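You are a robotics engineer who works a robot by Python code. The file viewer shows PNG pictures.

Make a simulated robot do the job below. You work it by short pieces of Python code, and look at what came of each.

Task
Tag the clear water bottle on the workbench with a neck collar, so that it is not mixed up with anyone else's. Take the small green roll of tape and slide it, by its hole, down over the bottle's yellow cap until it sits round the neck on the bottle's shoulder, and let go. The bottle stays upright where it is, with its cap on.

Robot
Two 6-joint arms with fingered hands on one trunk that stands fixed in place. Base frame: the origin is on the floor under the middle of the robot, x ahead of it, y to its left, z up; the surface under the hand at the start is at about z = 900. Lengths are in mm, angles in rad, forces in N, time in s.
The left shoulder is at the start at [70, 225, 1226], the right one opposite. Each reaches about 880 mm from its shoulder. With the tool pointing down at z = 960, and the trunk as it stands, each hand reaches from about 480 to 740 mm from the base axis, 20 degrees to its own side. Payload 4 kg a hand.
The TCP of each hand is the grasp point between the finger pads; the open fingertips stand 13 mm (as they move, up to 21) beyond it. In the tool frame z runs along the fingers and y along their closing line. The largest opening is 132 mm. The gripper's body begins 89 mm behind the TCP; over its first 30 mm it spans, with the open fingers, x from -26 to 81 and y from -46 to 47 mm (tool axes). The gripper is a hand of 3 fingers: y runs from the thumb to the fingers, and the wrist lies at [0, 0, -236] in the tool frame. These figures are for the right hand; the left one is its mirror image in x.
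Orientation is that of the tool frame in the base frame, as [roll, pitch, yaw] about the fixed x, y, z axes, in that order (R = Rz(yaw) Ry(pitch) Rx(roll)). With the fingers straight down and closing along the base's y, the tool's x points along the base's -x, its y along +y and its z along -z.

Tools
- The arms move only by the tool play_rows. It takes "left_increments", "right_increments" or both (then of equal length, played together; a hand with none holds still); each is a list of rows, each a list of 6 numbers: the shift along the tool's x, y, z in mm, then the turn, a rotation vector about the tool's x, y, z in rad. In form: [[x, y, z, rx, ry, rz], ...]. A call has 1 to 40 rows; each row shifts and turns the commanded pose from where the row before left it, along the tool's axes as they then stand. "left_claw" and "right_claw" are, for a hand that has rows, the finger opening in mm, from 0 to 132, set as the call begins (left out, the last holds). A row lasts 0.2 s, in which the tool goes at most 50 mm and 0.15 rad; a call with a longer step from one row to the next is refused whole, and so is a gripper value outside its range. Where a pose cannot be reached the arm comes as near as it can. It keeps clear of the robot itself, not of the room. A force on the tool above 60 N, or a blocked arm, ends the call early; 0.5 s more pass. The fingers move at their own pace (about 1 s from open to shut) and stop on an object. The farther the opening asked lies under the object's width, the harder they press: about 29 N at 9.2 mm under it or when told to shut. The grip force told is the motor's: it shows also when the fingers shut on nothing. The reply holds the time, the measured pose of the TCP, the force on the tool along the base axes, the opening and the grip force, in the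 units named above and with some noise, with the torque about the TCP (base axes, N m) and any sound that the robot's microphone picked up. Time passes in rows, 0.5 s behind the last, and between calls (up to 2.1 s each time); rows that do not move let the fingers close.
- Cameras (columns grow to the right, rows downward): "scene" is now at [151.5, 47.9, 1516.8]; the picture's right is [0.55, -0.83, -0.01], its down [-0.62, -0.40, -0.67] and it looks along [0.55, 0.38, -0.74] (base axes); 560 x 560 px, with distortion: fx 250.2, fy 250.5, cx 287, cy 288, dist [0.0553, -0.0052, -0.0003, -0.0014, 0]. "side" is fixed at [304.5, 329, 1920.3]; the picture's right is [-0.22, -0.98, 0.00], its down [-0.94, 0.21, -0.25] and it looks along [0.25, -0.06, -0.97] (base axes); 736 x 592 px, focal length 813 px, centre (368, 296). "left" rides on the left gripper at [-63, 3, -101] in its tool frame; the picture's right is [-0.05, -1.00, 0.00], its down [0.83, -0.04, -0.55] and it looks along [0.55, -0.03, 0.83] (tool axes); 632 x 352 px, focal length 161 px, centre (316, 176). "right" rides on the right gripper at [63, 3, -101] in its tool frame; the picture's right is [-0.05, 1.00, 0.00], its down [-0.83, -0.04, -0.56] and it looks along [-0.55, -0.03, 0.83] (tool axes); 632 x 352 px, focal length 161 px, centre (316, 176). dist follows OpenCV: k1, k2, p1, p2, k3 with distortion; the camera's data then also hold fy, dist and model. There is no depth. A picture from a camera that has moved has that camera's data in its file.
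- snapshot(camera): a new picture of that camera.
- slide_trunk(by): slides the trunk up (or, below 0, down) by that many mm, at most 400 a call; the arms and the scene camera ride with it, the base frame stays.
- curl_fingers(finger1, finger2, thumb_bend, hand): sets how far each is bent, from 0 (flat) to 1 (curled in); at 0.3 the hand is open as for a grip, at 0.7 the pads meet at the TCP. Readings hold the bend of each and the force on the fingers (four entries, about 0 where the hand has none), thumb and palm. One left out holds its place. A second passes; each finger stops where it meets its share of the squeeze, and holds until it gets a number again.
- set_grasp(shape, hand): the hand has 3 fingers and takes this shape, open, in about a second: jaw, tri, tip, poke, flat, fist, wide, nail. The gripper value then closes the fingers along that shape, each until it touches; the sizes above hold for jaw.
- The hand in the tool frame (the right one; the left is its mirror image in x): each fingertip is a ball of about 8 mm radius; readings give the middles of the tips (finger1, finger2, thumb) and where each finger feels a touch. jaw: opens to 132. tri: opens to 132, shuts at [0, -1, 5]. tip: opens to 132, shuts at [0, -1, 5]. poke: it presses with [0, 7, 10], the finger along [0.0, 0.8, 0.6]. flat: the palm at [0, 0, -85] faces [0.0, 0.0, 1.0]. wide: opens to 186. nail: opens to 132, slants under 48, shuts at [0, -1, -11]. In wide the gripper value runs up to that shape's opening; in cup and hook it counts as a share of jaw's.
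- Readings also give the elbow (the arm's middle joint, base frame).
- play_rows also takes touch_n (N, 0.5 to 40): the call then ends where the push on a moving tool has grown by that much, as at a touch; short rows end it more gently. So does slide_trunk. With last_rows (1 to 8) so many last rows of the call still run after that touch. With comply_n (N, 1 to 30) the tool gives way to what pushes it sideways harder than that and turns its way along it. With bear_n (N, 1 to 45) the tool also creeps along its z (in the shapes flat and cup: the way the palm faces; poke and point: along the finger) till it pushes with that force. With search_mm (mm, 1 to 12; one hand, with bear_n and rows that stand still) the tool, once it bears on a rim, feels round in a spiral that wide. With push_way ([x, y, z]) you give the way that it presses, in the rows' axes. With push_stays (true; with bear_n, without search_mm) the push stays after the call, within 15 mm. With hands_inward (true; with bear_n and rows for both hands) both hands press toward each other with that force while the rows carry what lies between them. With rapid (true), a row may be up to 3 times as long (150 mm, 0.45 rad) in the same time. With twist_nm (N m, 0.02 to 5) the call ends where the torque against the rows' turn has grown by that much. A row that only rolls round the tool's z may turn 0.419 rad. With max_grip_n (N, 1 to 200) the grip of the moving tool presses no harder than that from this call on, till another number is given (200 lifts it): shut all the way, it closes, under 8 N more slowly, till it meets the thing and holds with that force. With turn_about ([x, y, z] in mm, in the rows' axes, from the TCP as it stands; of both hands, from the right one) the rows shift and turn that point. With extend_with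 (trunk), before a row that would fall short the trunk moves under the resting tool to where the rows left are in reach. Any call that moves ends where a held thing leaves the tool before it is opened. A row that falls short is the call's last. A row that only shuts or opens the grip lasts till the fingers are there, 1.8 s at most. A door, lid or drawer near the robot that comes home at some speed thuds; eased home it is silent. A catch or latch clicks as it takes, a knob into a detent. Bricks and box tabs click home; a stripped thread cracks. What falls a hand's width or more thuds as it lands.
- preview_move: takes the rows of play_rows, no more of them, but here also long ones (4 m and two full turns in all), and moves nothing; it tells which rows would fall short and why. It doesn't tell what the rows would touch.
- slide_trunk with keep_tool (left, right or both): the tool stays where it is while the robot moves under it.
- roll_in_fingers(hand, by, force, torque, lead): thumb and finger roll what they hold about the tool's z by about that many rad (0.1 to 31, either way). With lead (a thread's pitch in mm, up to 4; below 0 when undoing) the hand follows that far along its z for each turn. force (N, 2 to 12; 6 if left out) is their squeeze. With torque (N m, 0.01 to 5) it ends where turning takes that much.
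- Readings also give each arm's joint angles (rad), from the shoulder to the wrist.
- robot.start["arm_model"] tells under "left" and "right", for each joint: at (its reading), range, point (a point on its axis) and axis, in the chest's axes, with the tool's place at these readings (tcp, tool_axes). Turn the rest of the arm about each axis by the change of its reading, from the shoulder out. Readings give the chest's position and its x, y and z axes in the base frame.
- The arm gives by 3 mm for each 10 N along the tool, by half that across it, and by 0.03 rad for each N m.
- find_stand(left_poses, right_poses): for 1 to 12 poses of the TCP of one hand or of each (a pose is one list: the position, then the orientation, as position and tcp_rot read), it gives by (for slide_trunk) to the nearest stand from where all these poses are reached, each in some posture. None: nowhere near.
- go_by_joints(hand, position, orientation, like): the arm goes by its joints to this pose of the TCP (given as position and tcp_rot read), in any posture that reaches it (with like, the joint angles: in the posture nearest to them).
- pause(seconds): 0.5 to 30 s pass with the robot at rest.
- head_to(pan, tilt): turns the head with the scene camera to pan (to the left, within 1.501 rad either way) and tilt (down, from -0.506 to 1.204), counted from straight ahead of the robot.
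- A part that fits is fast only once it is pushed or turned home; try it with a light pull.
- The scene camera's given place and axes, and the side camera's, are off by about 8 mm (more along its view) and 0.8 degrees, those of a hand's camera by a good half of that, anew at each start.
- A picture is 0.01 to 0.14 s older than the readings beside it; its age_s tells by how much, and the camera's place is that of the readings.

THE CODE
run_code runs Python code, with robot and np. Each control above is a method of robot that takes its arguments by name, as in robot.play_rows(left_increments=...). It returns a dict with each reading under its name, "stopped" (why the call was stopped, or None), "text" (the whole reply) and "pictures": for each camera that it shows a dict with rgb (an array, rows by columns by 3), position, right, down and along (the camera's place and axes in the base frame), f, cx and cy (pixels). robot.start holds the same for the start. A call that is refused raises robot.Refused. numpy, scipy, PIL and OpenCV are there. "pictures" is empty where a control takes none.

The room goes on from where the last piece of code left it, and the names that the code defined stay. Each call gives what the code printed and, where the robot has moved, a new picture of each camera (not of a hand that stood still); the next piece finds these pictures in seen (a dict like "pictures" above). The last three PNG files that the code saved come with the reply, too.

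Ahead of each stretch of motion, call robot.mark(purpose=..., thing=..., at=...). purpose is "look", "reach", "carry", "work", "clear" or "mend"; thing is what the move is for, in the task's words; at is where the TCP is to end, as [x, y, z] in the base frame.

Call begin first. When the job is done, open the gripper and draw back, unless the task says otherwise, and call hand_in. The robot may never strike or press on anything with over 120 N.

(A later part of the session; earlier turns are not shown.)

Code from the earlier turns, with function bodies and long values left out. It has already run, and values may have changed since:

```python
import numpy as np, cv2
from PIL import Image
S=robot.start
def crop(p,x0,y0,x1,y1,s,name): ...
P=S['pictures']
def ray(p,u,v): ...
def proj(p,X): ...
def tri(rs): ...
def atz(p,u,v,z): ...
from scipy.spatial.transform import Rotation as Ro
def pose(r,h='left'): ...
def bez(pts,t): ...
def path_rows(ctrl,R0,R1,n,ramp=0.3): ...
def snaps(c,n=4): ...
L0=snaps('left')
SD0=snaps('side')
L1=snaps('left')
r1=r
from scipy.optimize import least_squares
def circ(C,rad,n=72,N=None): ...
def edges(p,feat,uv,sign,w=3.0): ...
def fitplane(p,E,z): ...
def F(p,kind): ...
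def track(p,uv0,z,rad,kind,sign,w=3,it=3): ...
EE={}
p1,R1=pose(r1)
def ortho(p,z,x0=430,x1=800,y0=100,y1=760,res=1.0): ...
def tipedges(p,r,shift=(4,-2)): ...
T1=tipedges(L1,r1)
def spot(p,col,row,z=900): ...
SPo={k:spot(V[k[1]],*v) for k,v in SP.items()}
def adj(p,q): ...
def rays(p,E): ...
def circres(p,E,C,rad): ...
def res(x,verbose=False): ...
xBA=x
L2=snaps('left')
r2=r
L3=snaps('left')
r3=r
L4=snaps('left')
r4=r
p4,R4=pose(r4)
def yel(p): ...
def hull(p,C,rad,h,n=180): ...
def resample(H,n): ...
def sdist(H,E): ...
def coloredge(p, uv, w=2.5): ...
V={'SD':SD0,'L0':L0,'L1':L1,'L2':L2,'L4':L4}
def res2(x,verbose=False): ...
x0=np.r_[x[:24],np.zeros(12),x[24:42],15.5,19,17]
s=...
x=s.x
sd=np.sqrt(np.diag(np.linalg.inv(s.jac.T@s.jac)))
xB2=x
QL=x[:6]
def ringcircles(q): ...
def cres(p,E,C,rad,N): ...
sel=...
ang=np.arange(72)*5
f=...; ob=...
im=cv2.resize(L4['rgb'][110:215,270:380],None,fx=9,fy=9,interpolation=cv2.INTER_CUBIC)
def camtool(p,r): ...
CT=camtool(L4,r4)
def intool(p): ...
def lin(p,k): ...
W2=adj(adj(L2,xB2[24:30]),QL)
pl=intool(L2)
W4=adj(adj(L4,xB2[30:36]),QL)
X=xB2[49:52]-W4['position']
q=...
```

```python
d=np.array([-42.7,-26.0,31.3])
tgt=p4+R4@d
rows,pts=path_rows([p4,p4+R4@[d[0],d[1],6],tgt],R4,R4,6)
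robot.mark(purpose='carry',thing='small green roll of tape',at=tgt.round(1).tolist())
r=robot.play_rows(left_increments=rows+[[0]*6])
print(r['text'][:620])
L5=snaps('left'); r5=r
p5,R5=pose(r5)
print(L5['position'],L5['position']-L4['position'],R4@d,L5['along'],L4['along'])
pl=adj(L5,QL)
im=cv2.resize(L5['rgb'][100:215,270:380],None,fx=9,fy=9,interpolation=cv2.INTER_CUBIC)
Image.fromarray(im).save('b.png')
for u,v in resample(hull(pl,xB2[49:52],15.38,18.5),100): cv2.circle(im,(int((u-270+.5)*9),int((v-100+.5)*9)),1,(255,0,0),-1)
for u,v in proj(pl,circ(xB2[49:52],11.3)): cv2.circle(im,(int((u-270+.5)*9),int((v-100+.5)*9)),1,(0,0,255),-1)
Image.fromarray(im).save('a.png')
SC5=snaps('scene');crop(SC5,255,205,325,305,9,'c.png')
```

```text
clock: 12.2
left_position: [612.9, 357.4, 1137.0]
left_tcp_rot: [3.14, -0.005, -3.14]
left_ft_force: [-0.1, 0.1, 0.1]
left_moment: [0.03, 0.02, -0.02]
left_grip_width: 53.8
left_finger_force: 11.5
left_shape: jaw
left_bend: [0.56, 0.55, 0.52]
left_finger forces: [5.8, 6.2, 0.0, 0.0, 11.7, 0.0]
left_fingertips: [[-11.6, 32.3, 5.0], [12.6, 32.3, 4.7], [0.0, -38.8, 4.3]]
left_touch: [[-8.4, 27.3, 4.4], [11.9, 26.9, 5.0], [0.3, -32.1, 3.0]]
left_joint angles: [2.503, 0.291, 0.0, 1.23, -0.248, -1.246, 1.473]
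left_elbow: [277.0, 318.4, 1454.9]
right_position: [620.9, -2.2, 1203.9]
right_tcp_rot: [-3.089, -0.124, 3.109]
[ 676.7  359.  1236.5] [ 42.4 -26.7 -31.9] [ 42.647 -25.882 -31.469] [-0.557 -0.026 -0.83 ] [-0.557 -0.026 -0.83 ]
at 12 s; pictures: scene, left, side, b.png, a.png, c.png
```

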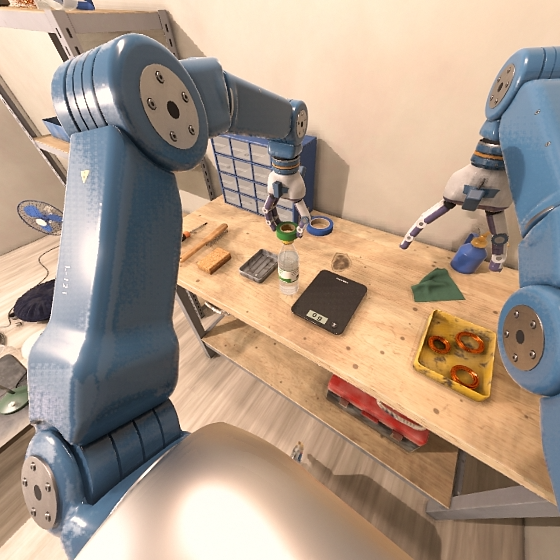

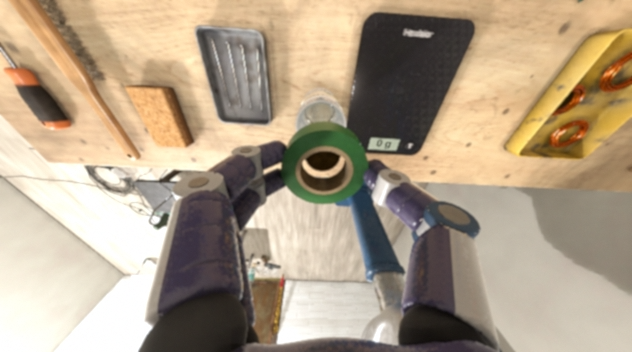

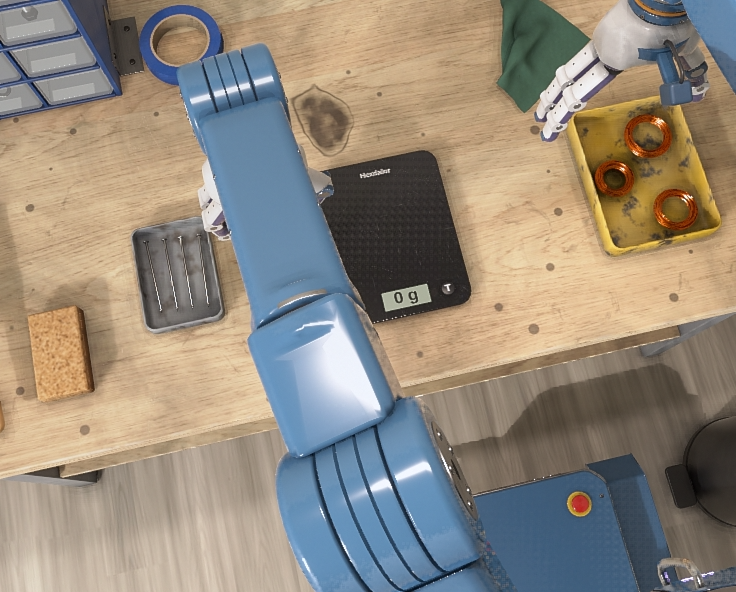

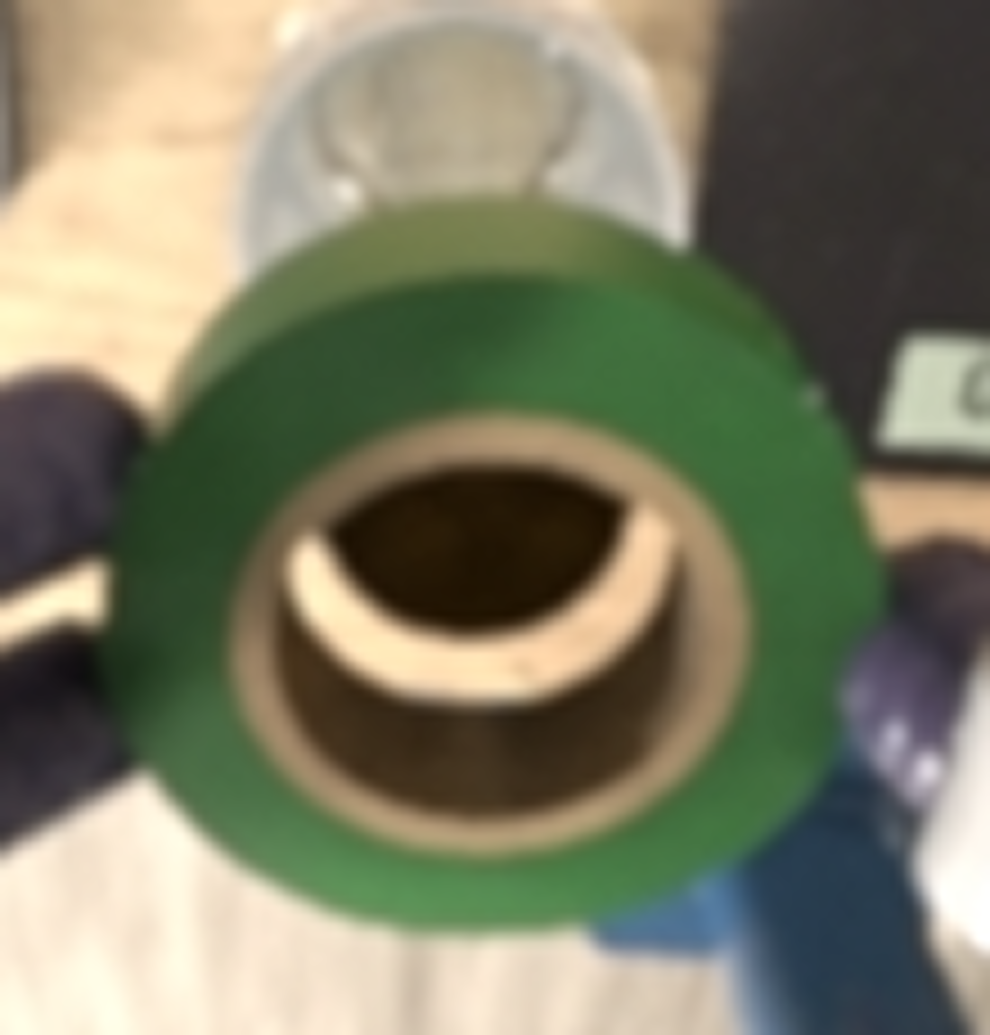

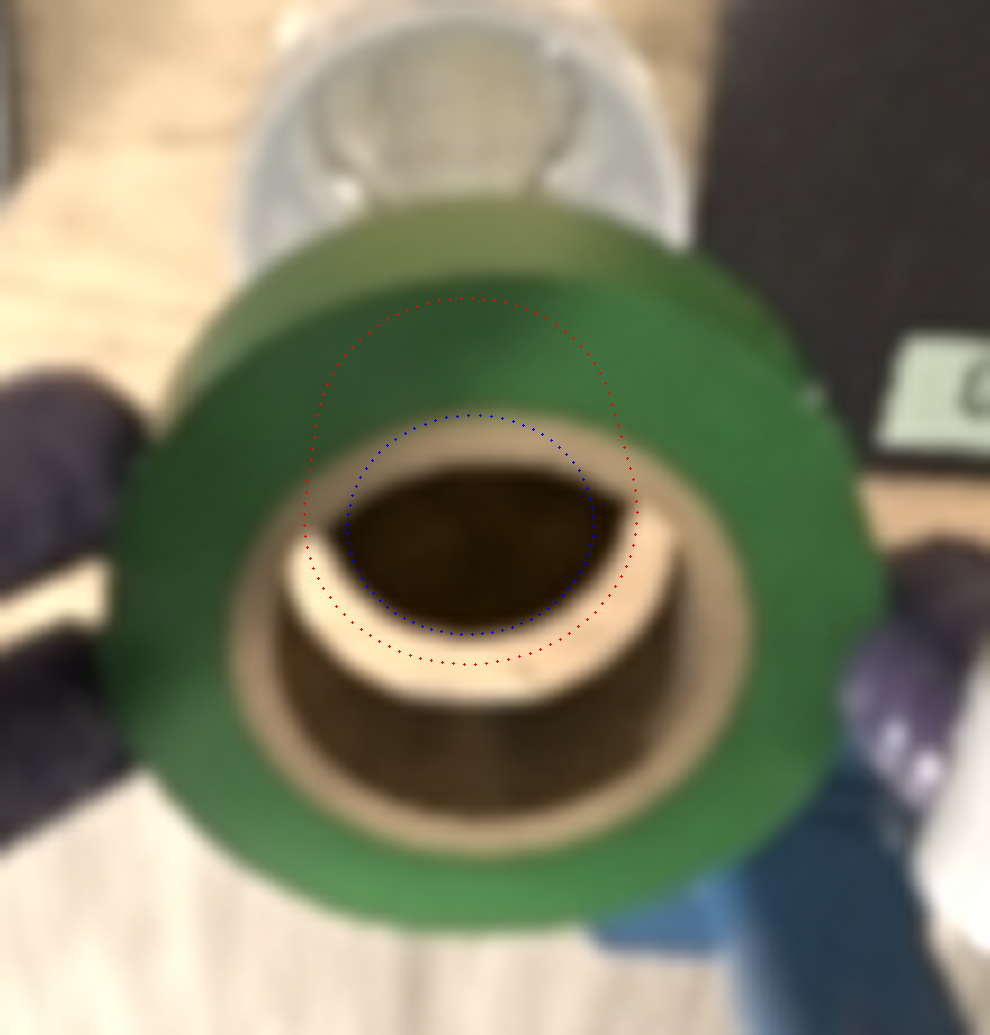

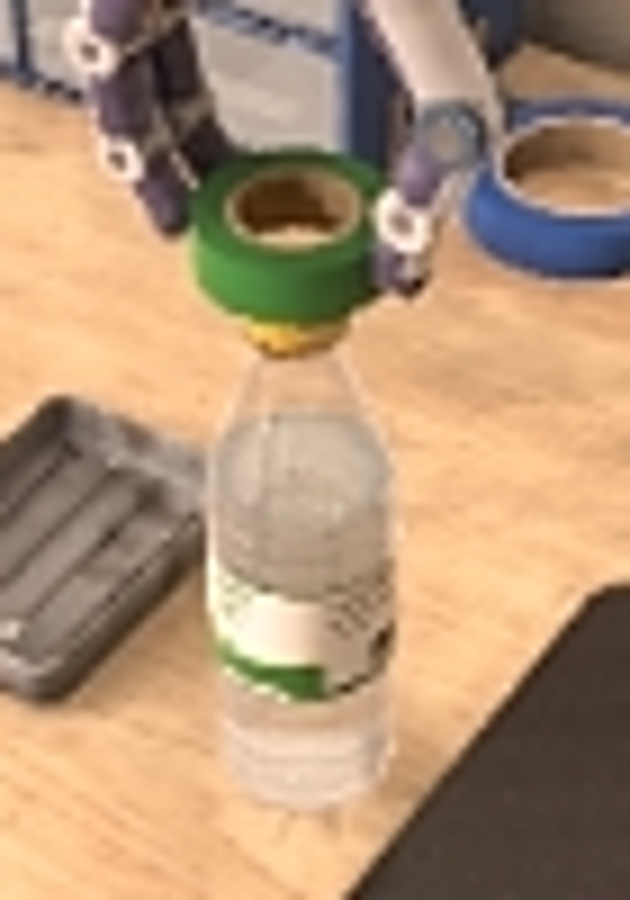

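```python
pl=intool(L5)
a=(L5['rgb'].astype(float)/255)
for gname,ft in(('gamma',a.mean(2)*255),('lin',(a**2.2).mean(2)*255)):
    print(gname)
    for nm,C,rad,sg,rg in(('cap',np.array([-2.,-3.5,18.]),13.8,1,(-68,68)),('holeb',np.array([-.8,-3.8,13.5]),17.1,-1,(-70,70))):
        for it in range(3):
            E,st=edges(pl,ft,proj(pl,circ(C,rad)),sg,2.5 if it==0 else 1.5)
            m=(st>3)&((ang-rg[0])%360<=(rg[1]-rg[0]));E=E[m]
            qq,sdv=fitplane(pl,E,C[2]);C=np.r_[qq[:2],C[2]];rad=qq[2]
        print(nm,C,round(rad,2),round(sdv,2),len(E),'far edge',C[0]+rad)
print(np.round(L5['rgb'][160:186,322].astype(int)).T)
X=xB2[49:52]-adj(L5,QL)['position'];W=adj(L5,QL)
print('cap pred in tool',pl['position']+sum((X@W[k])*pl[k] for k in('right','down','along')))
# bottle body under the roll and other static features, for a check of the camera's place
im=cv2.resize(L5['rgb'][70:150,280:370],None,fx=10,fy=10,interpolation=cv2.INTER_CUBIC)
for z in(1045,1000,950,906):
    for u,v in proj(W,circ(np.r_[xB2[49:51],z],31,90)): cv2.circle(im,(int((u-280+.5)*10),int((v-70+.5)*10)),1,(255,0,0),-1)
Image.fromarray(im).save('a.png')
Image.fromarray(np.vstack([ortho(adj(p,QL),903.9) for p in(L4,L5)])).resize((990,1110)).save('c.png')
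RT5=snaps('right');crop(RT5,560,60,632,170,9,'b.png')
```

```text
gamma
cap [-2.439 -3.159 18.   ] 13.98 0.08 27 far edge 11.545161701507558
holeb [-1.736 -3.635 13.5  ] 17.94 0.16 29 far edge 16.203355362787185
lin
cap [-2.234 -3.23  18.   ] 14.48 0.07 27 far edge 12.24778194484368
holeb [-2.056 -3.604 13.5  ] 17.63 0.16 29 far edge 15.573692570493748
[[ 33  32  32  31  32  32  32  34  34  52 111 190 249 255 255 255 242 187 114  69  64  66  67  66  68  70]
 [ 21  20  19  19  20  19  20  21  21  35  89 162 218 230 229 228 215 164  97  54  50  51  51  50  52  54]
 [  3   2   2   2   2   2   2   3   2  14  63 128 176 183 181 184 177 135  75  37  32  32  32  32  32  34]]
cap pred in tool [-0.747 -3.042 17.057]
at 12 s; pictures: a.png, c.png, b.png
```

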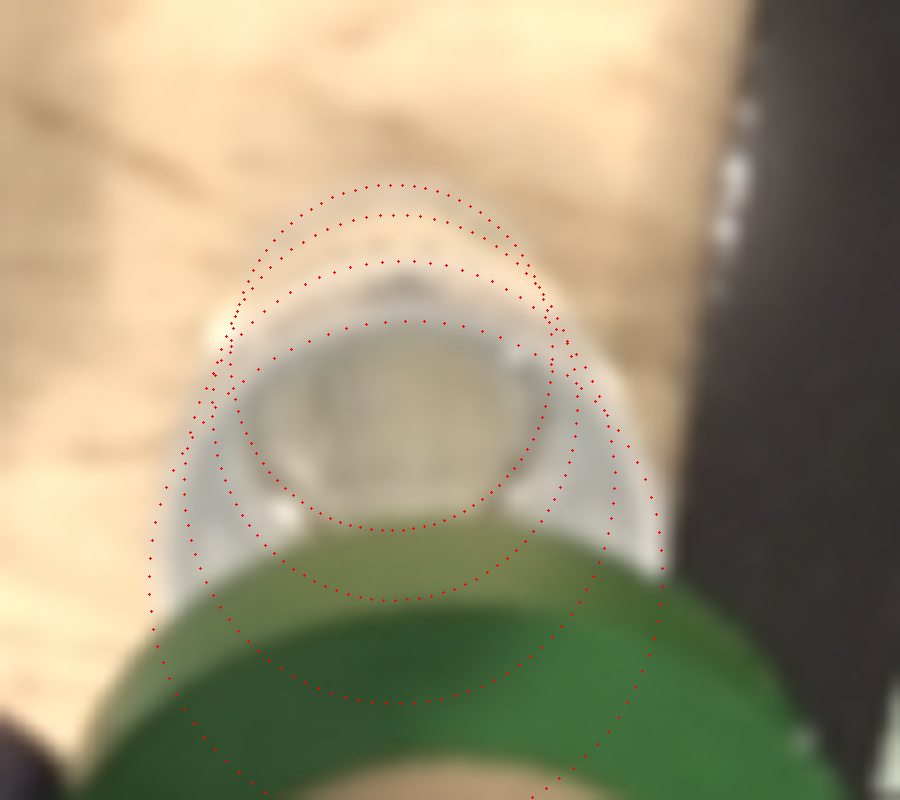

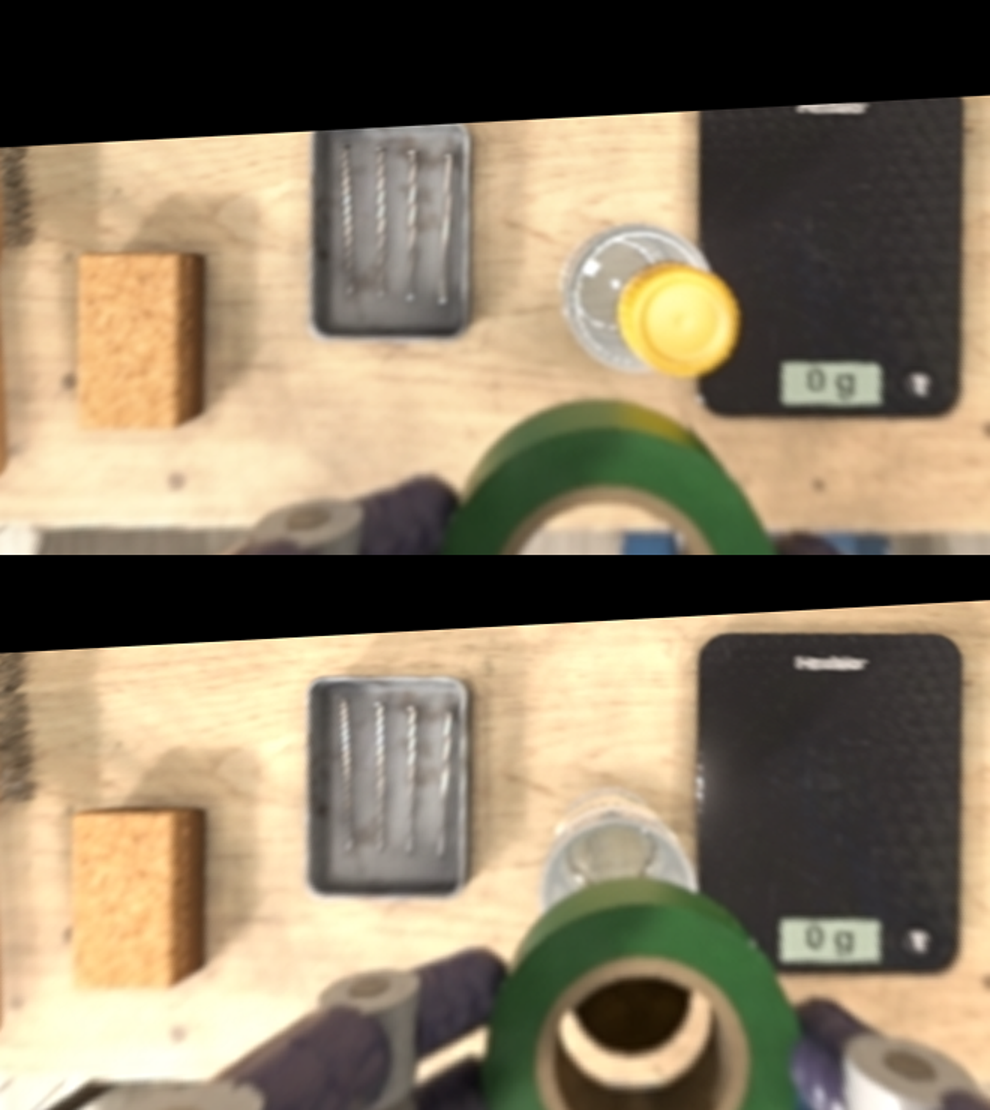

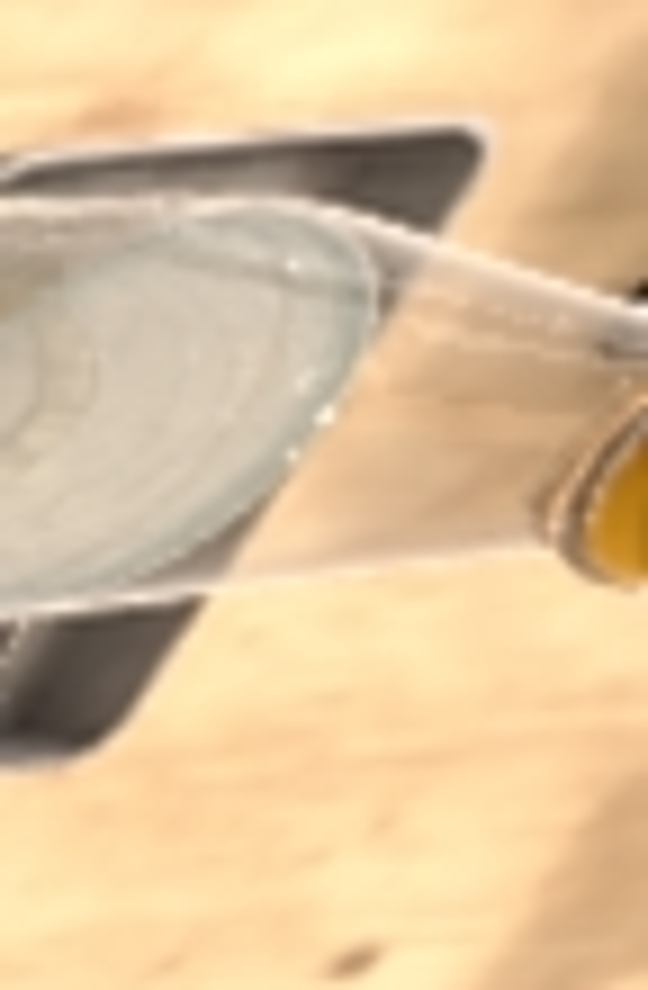

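```python
robot.mark(purpose='carry',thing='small green roll of tape',at=[613.3,357.8,1102])
rows=[[-0.3,0.25,1.5,0,0,0],[-0.2,0.15,1.5,0,0,0]]+[[0,0,1.8,0,0,0]]*22
r=robot.play_rows(left_increments=rows,touch_n=2.0)
print(r['stopped']);print(r['text'][:760])
L6=snaps('left'); r6=r
print(L6['position'],L6['position']-L5['position'])
crop(L6,270,80,380,215,7,'a.png')
SC6=snaps('scene');crop(SC6,255,205,325,305,9,'c.png')
RT6=snaps('right');crop(RT6,460,60,632,170,6,'b.png')
```

```text
None
clock: 17.3
left_position: [614.8, 356.7, 1094.5]
left_tcp_rot: [3.14, -0.003, -3.14]
left_ft_force: [0.3, -0.3, 0.5]
left_moment: [0.01, -0.02, 0.04]
left_grip_width: 53.8
left_finger_force: 12.3
left_shape: jaw
left_bend: [0.56, 0.55, 0.52]
left_finger forces: [5.8, 6.2, 0.0, 0.1, 11.8, 0.0]
left_fingertips: [[-11.6, 32.3, 5.0], [12.6, 32.3, 4.7], [0.0, -38.8, 4.3]]
left_touch: [[-9.1, 27.3, 5.3], [10.9, 26.4, 5.4], [0.6, -31.9, 3.6]]
left_joint angles: [2.457, 0.304, 0.0, 1.286, -0.258, -1.143, 1.482]
left_elbow: [290.1, 325.2, 1443.6]
right_position: [620.8, -2.4, 1203.9]
right_tcp_rot: [-3.089, -0.124, 3.109]
right_ft_force: [0.0, 0.2, 0.2]
right_moment: [0.0, -0.03, 0.01]
right_grip_width: 131.8
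right_finger_force: 0.3
right_shape: jaw
right_be
[ 676.6  360.1 1194.7] [ -0.1   1.1 -41.8]
at 17 s; pictures: scene, left, side, a.png, c.png, b.png
```

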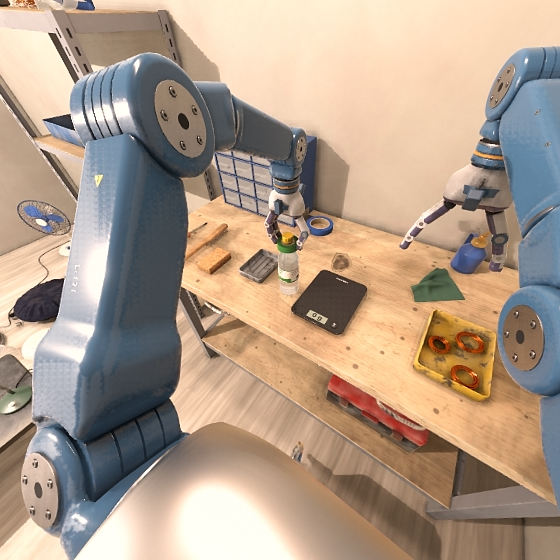

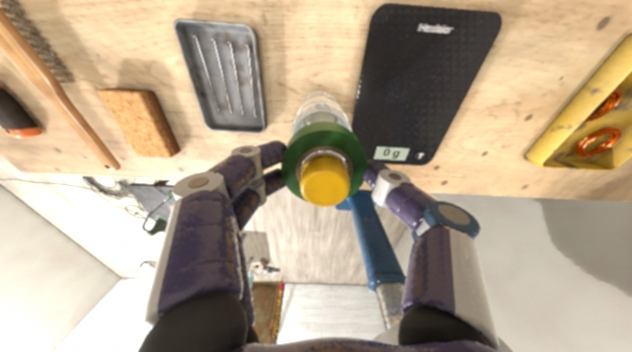

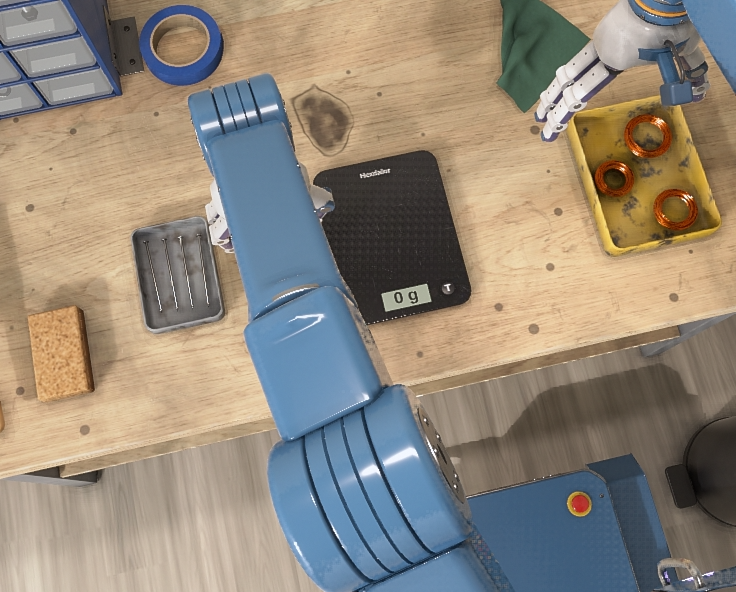

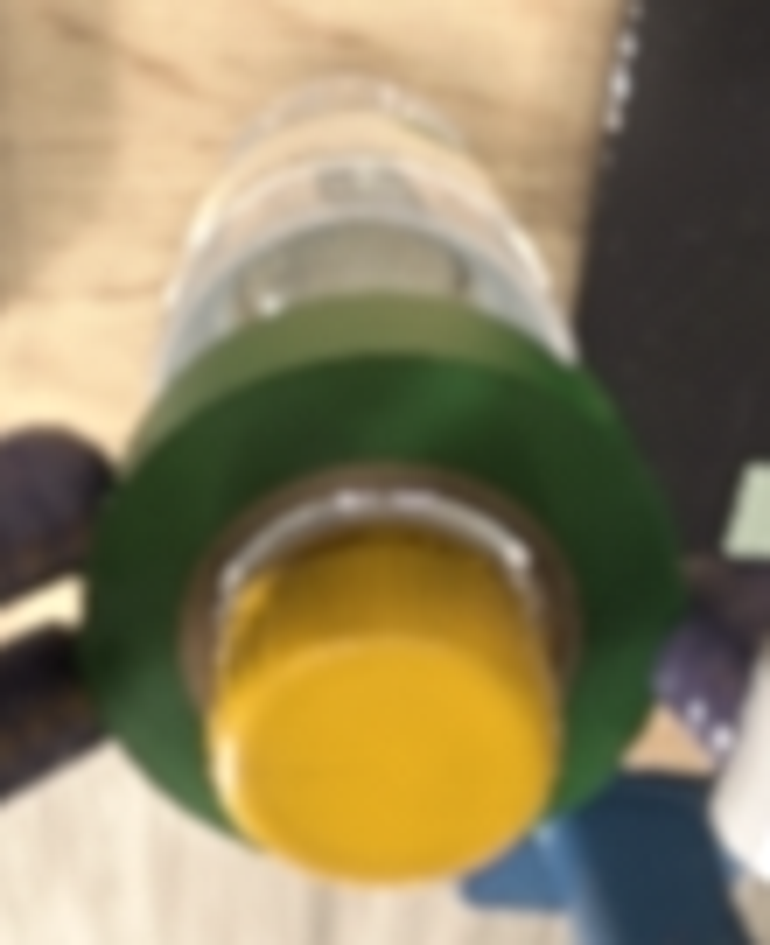

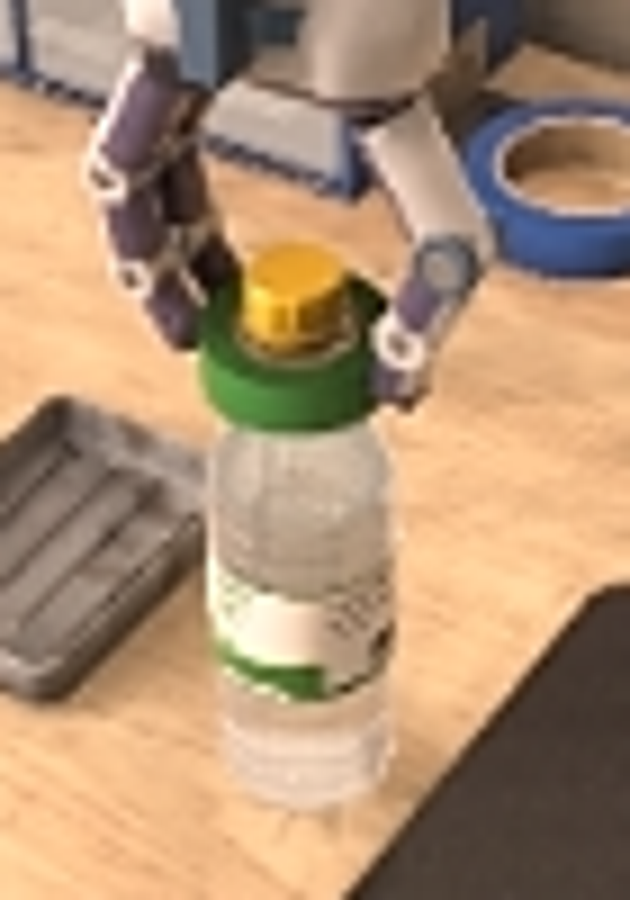

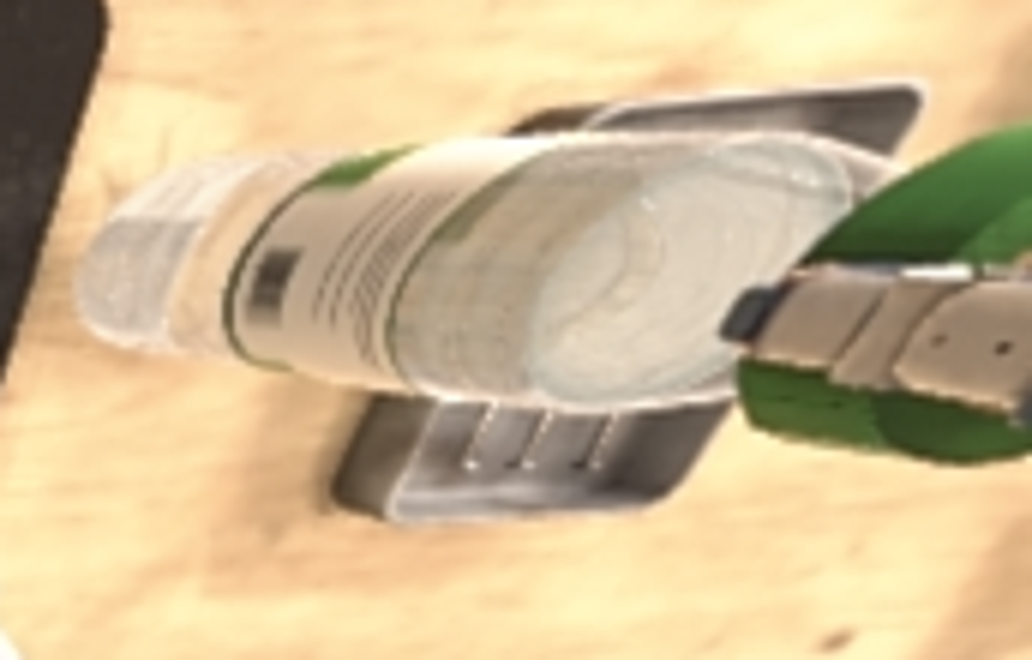

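```python
robot.mark(purpose='carry',thing='small green roll of tape',at=[613.5,357.5,1090])
r=robot.play_rows(left_increments=[[0,0,1.0,0,0,0]]*14,touch_n=1.5)
print(r['stopped']);print(r['text'][:760])
L7=snaps('left'); r7=r
print(L7['position'],L7['position']-L6['position'])
crop(L7,270,80,380,215,7,'a.png')
SC7=snaps('scene');crop(SC7,255,205,325,305,9,'c.png')
```

```text
stopped in row 4 (left hand): the force on the tool changed by as much as was asked; the commanded pose now lies on the row's line, as far along as the tool got
clock: 18.9
left_position: [614.6, 357.1, 1092.6]
left_tcp_rot: [3.14, -0.003, -3.14]
left_ft_force: [-0.8, 1.3, 2.1]
left_moment: [0.03, -0.04, 0.02]
left_grip_width: 53.8
left_finger_force: 11.8
left_shape: jaw
left_bend: [0.56, 0.55, 0.52]
left_finger forces: [6.0, 6.7, 0.0, 0.0, 11.7, 0.0]
left_fingertips: [[-11.6, 32.3, 5.0], [12.6, 32.3, 4.7], [0.0, -38.8, 4.3]]
left_touch: [[-10.6, 26.8, 5.3], [10.5, 27.1, 4.2], [1.0, -32.8, 4.3]]
left_joint angles: [2.452, 0.304, 0.0, 1.292, -0.258, -1.131, 1.484]
left_elbow: [288.2, 318.1, 1441.5]
right_position: [620.1, -4.7, 1201.7]
right_tcp_rot: [-3.093, -0.128, 3.099]
right_ft_force: [0.2, -0.1, -0.1]
right_moment: [-0.03, -0.03, -0.03]
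right_grip_width: 131.8
right_finger_force: 0.0
right_shape: jaw
ri
[ 676.4  360.2 1192.4] [-0.2  0.1 -2.3]
at 19 s; pictures: scene, side, a.png, c.png
```

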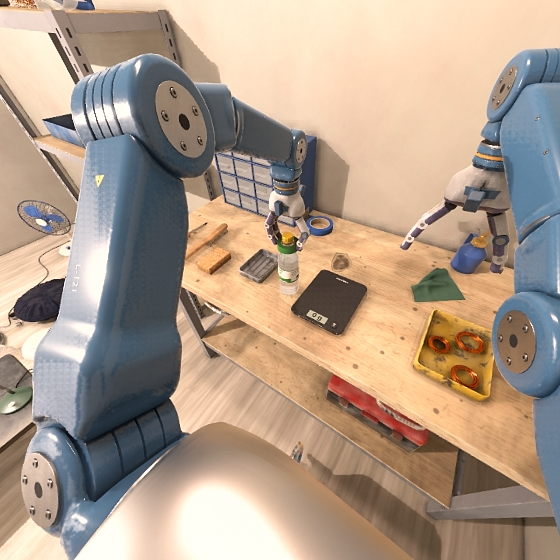

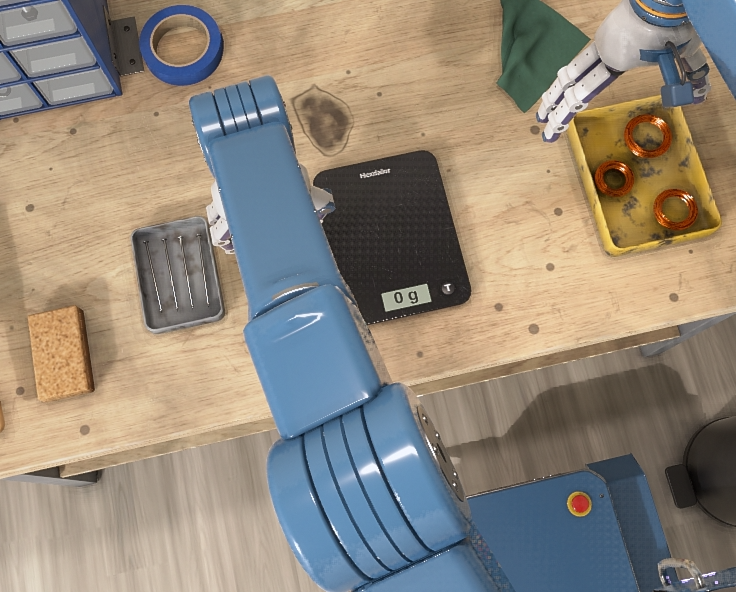

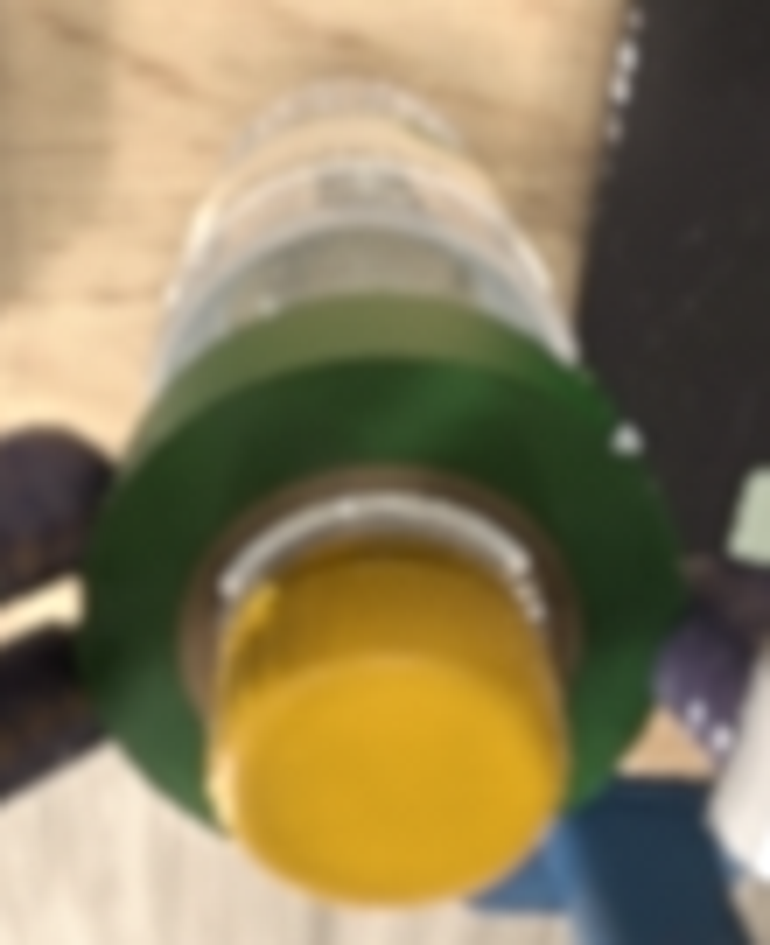

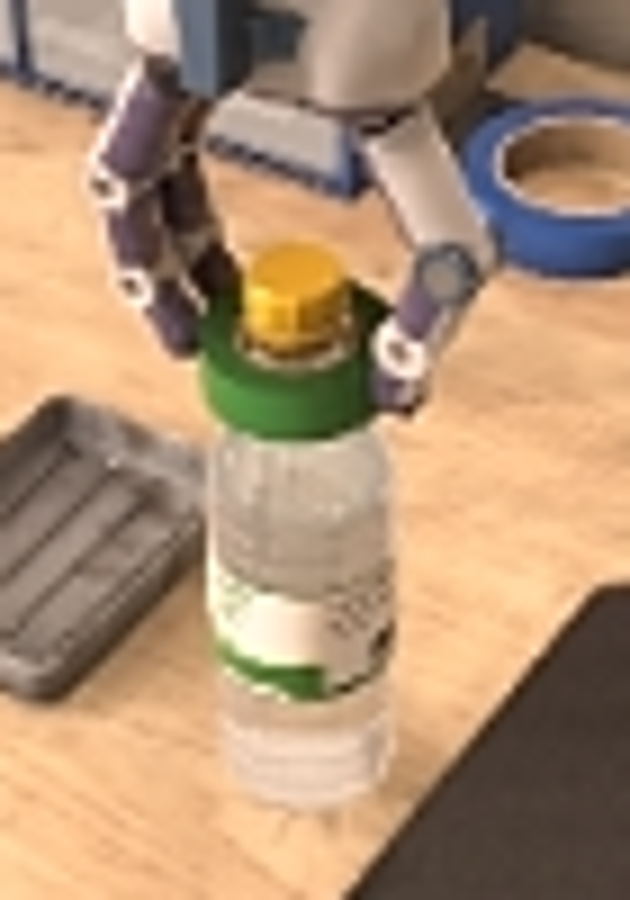

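```python
p7,R7=pose(r7)
tgt=np.array([555,357,1215.])
rows,pts=path_rows([p7,p7+[0,0,110],p7+[0,0,122],tgt],R7,R7,9)
print(pts.round(0))
robot.mark(purpose='clear',thing='small green roll of tape',at=tgt.tolist())
r=robot.play_rows(left_increments=[[0]*6]*4+rows,left_claw=110)
print(r['stopped']);print(r['text'])
L8=snaps('left'); r8=r
crop(L8,266,10,376,130,8,'a.png')
SC8=snaps('scene');crop(SC8,255,205,325,305,9,'c.png')
RT8=snaps('right');crop(RT8,460,60,632,170,6,'b.png')
```

```text
[[ 615.  357. 1093.]
 [ 615.  357. 1097.]
 [ 615.  357. 1112.]
 [ 614.  357. 1135.]
 [ 613.  357. 1161.]
 [ 610.  357. 1187.]
 [ 597.  357. 1208.]
 [ 574.  357. 1214.]
 [ 560.  357. 1215.]
 [ 555.  357. 1215.]]
None
clock: 23.2
left_position: [551.4, 356.5, 1214.6]
left_tcp_rot: [3.138, -0.001, -3.14]
left_ft_force: [1.0, -0.7, 0.3]
left_moment: [0.01, 0.01, 0.01]
left_grip_width: 109.3
left_finger_force: 0.1
left_shape: jaw
left_bend: [0.37, 0.36, 0.38]
left_finger forces: [0.0, 0.0, 0.1, 0.0, 0.0, 0.1]
left_fingertips: [[-11.9, 63.1, 4.6], [12.2, 62.3, 6.2], [0.8, -64.8, 3.8]]
left_joint angles: [2.772, 0.33, 0.0, 1.401, -0.318, -1.344, 1.518]
left_elbow: [210.5, 329.8, 1499.7]
right_position: [619.8, -5.6, 1198.4]
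right_tcp_rot: [-3.083, -0.136, 3.096]
right_ft_force: [-0.8, -0.7, 0.7]
right_moment: [0.02, 0.01, -0.03]
right_grip_width: 131.8
right_finger_force: 0.1
right_shape: jaw
right_bend: [0.3, 0.3, 0.3]
right_finger forces: [0.1, 0.0, 0.0, 0.0, 0.0, 0.0]
right_fingertips: [[11.7, 74.0, 5.5], [-12.5, 74.1, 5.9], [-0.6, -75.1, 4.1]]
right_joint angles: [1.946, -0.37, 0.0, -0.003, 0.14, -2.053, -1.134]
right_elbow: [362.4, -104.6, 1308.8]
left joints allow a turn about the tool's z of: [4.363, -1.396]
trunk travel left (down, up): [-757.0, 83.0]
chest position: [24.4, 0.3, 1225.8]
chest axes: [[0.9998, 0.0, -0.0193], [0.0, 1.0, 0.0], [0.0193, 0.0, 0.9998]]
head pan, tilt: [0.585, 0.82]
at 23 s; pictures: scene, right, left, side, a.png, c.png, b.png
```

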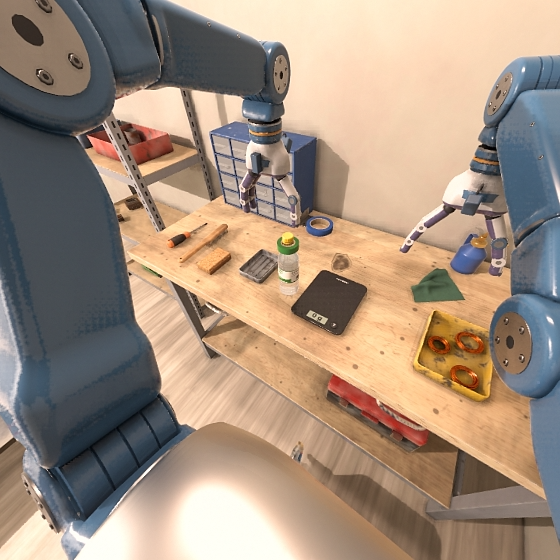

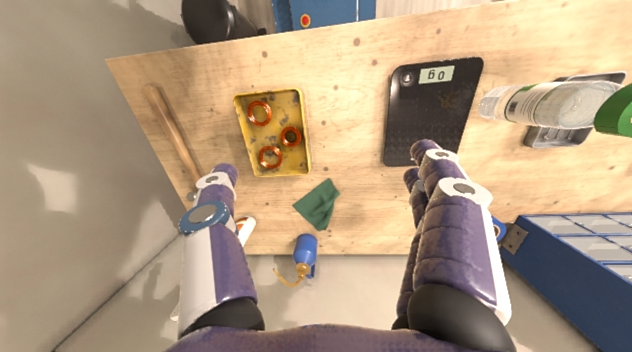

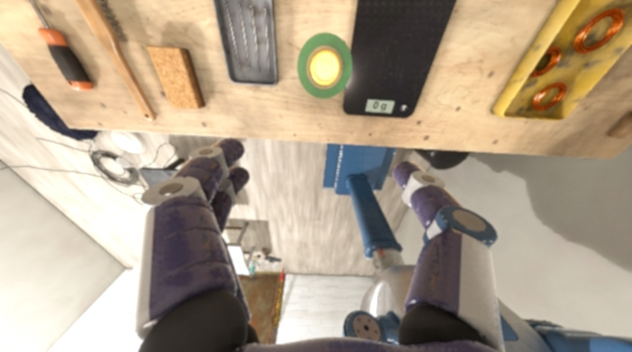

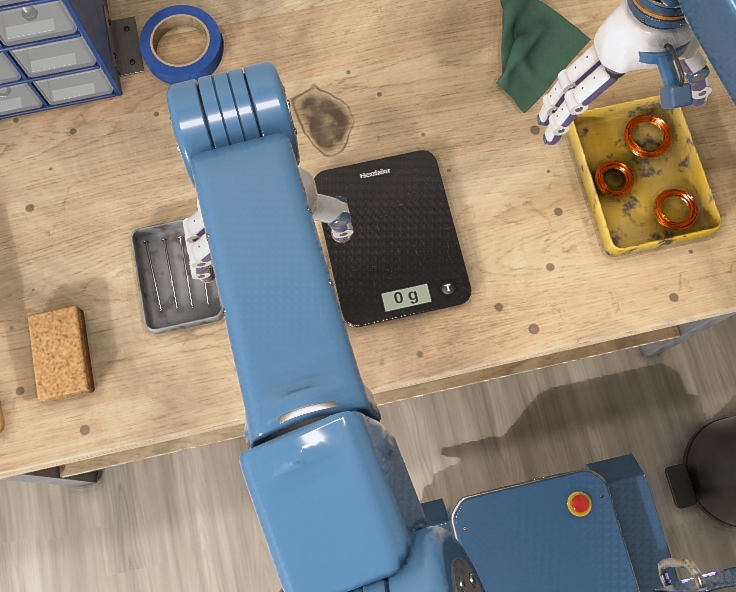

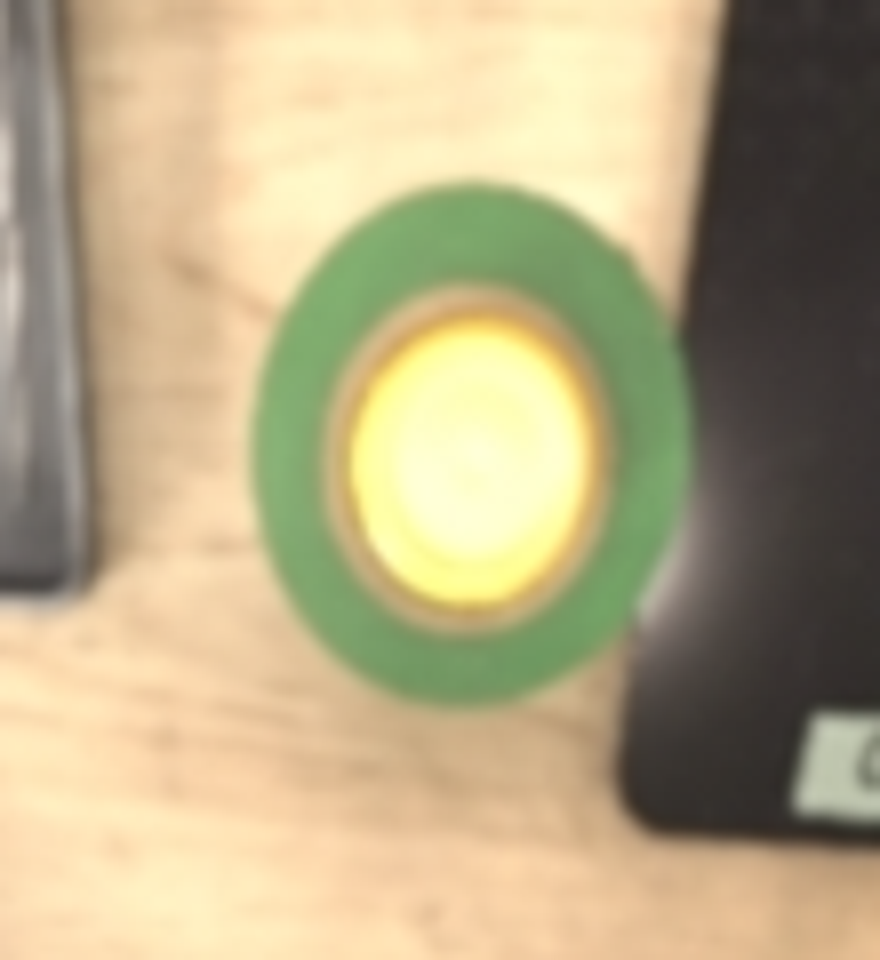

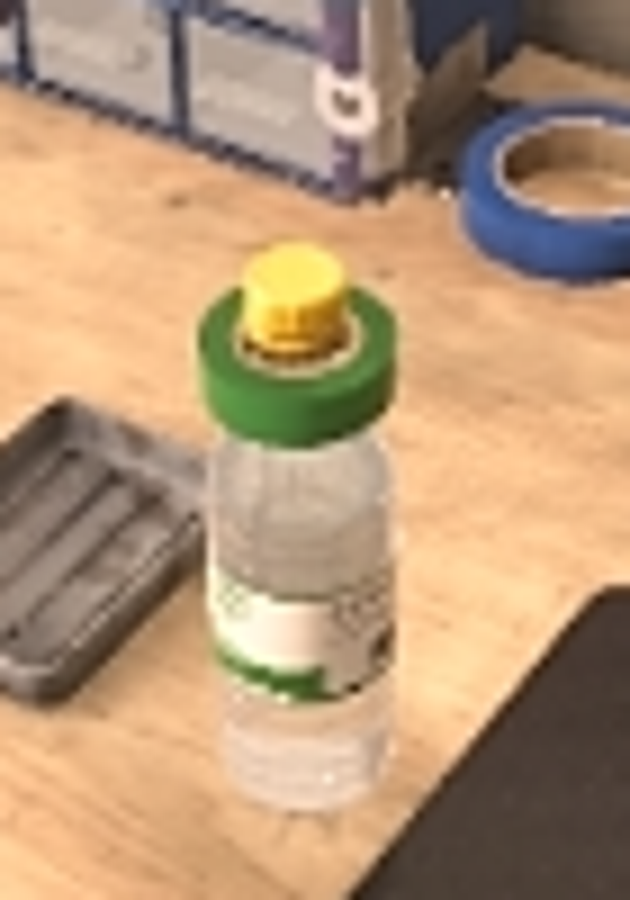

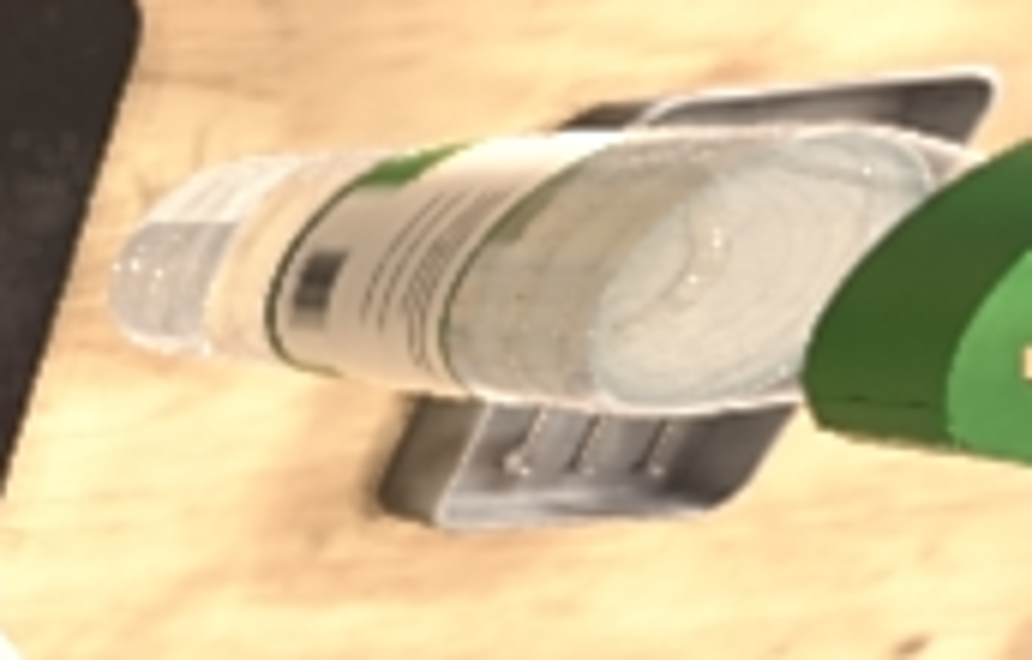

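Request:
hand_in()

```text
Handed in.
```

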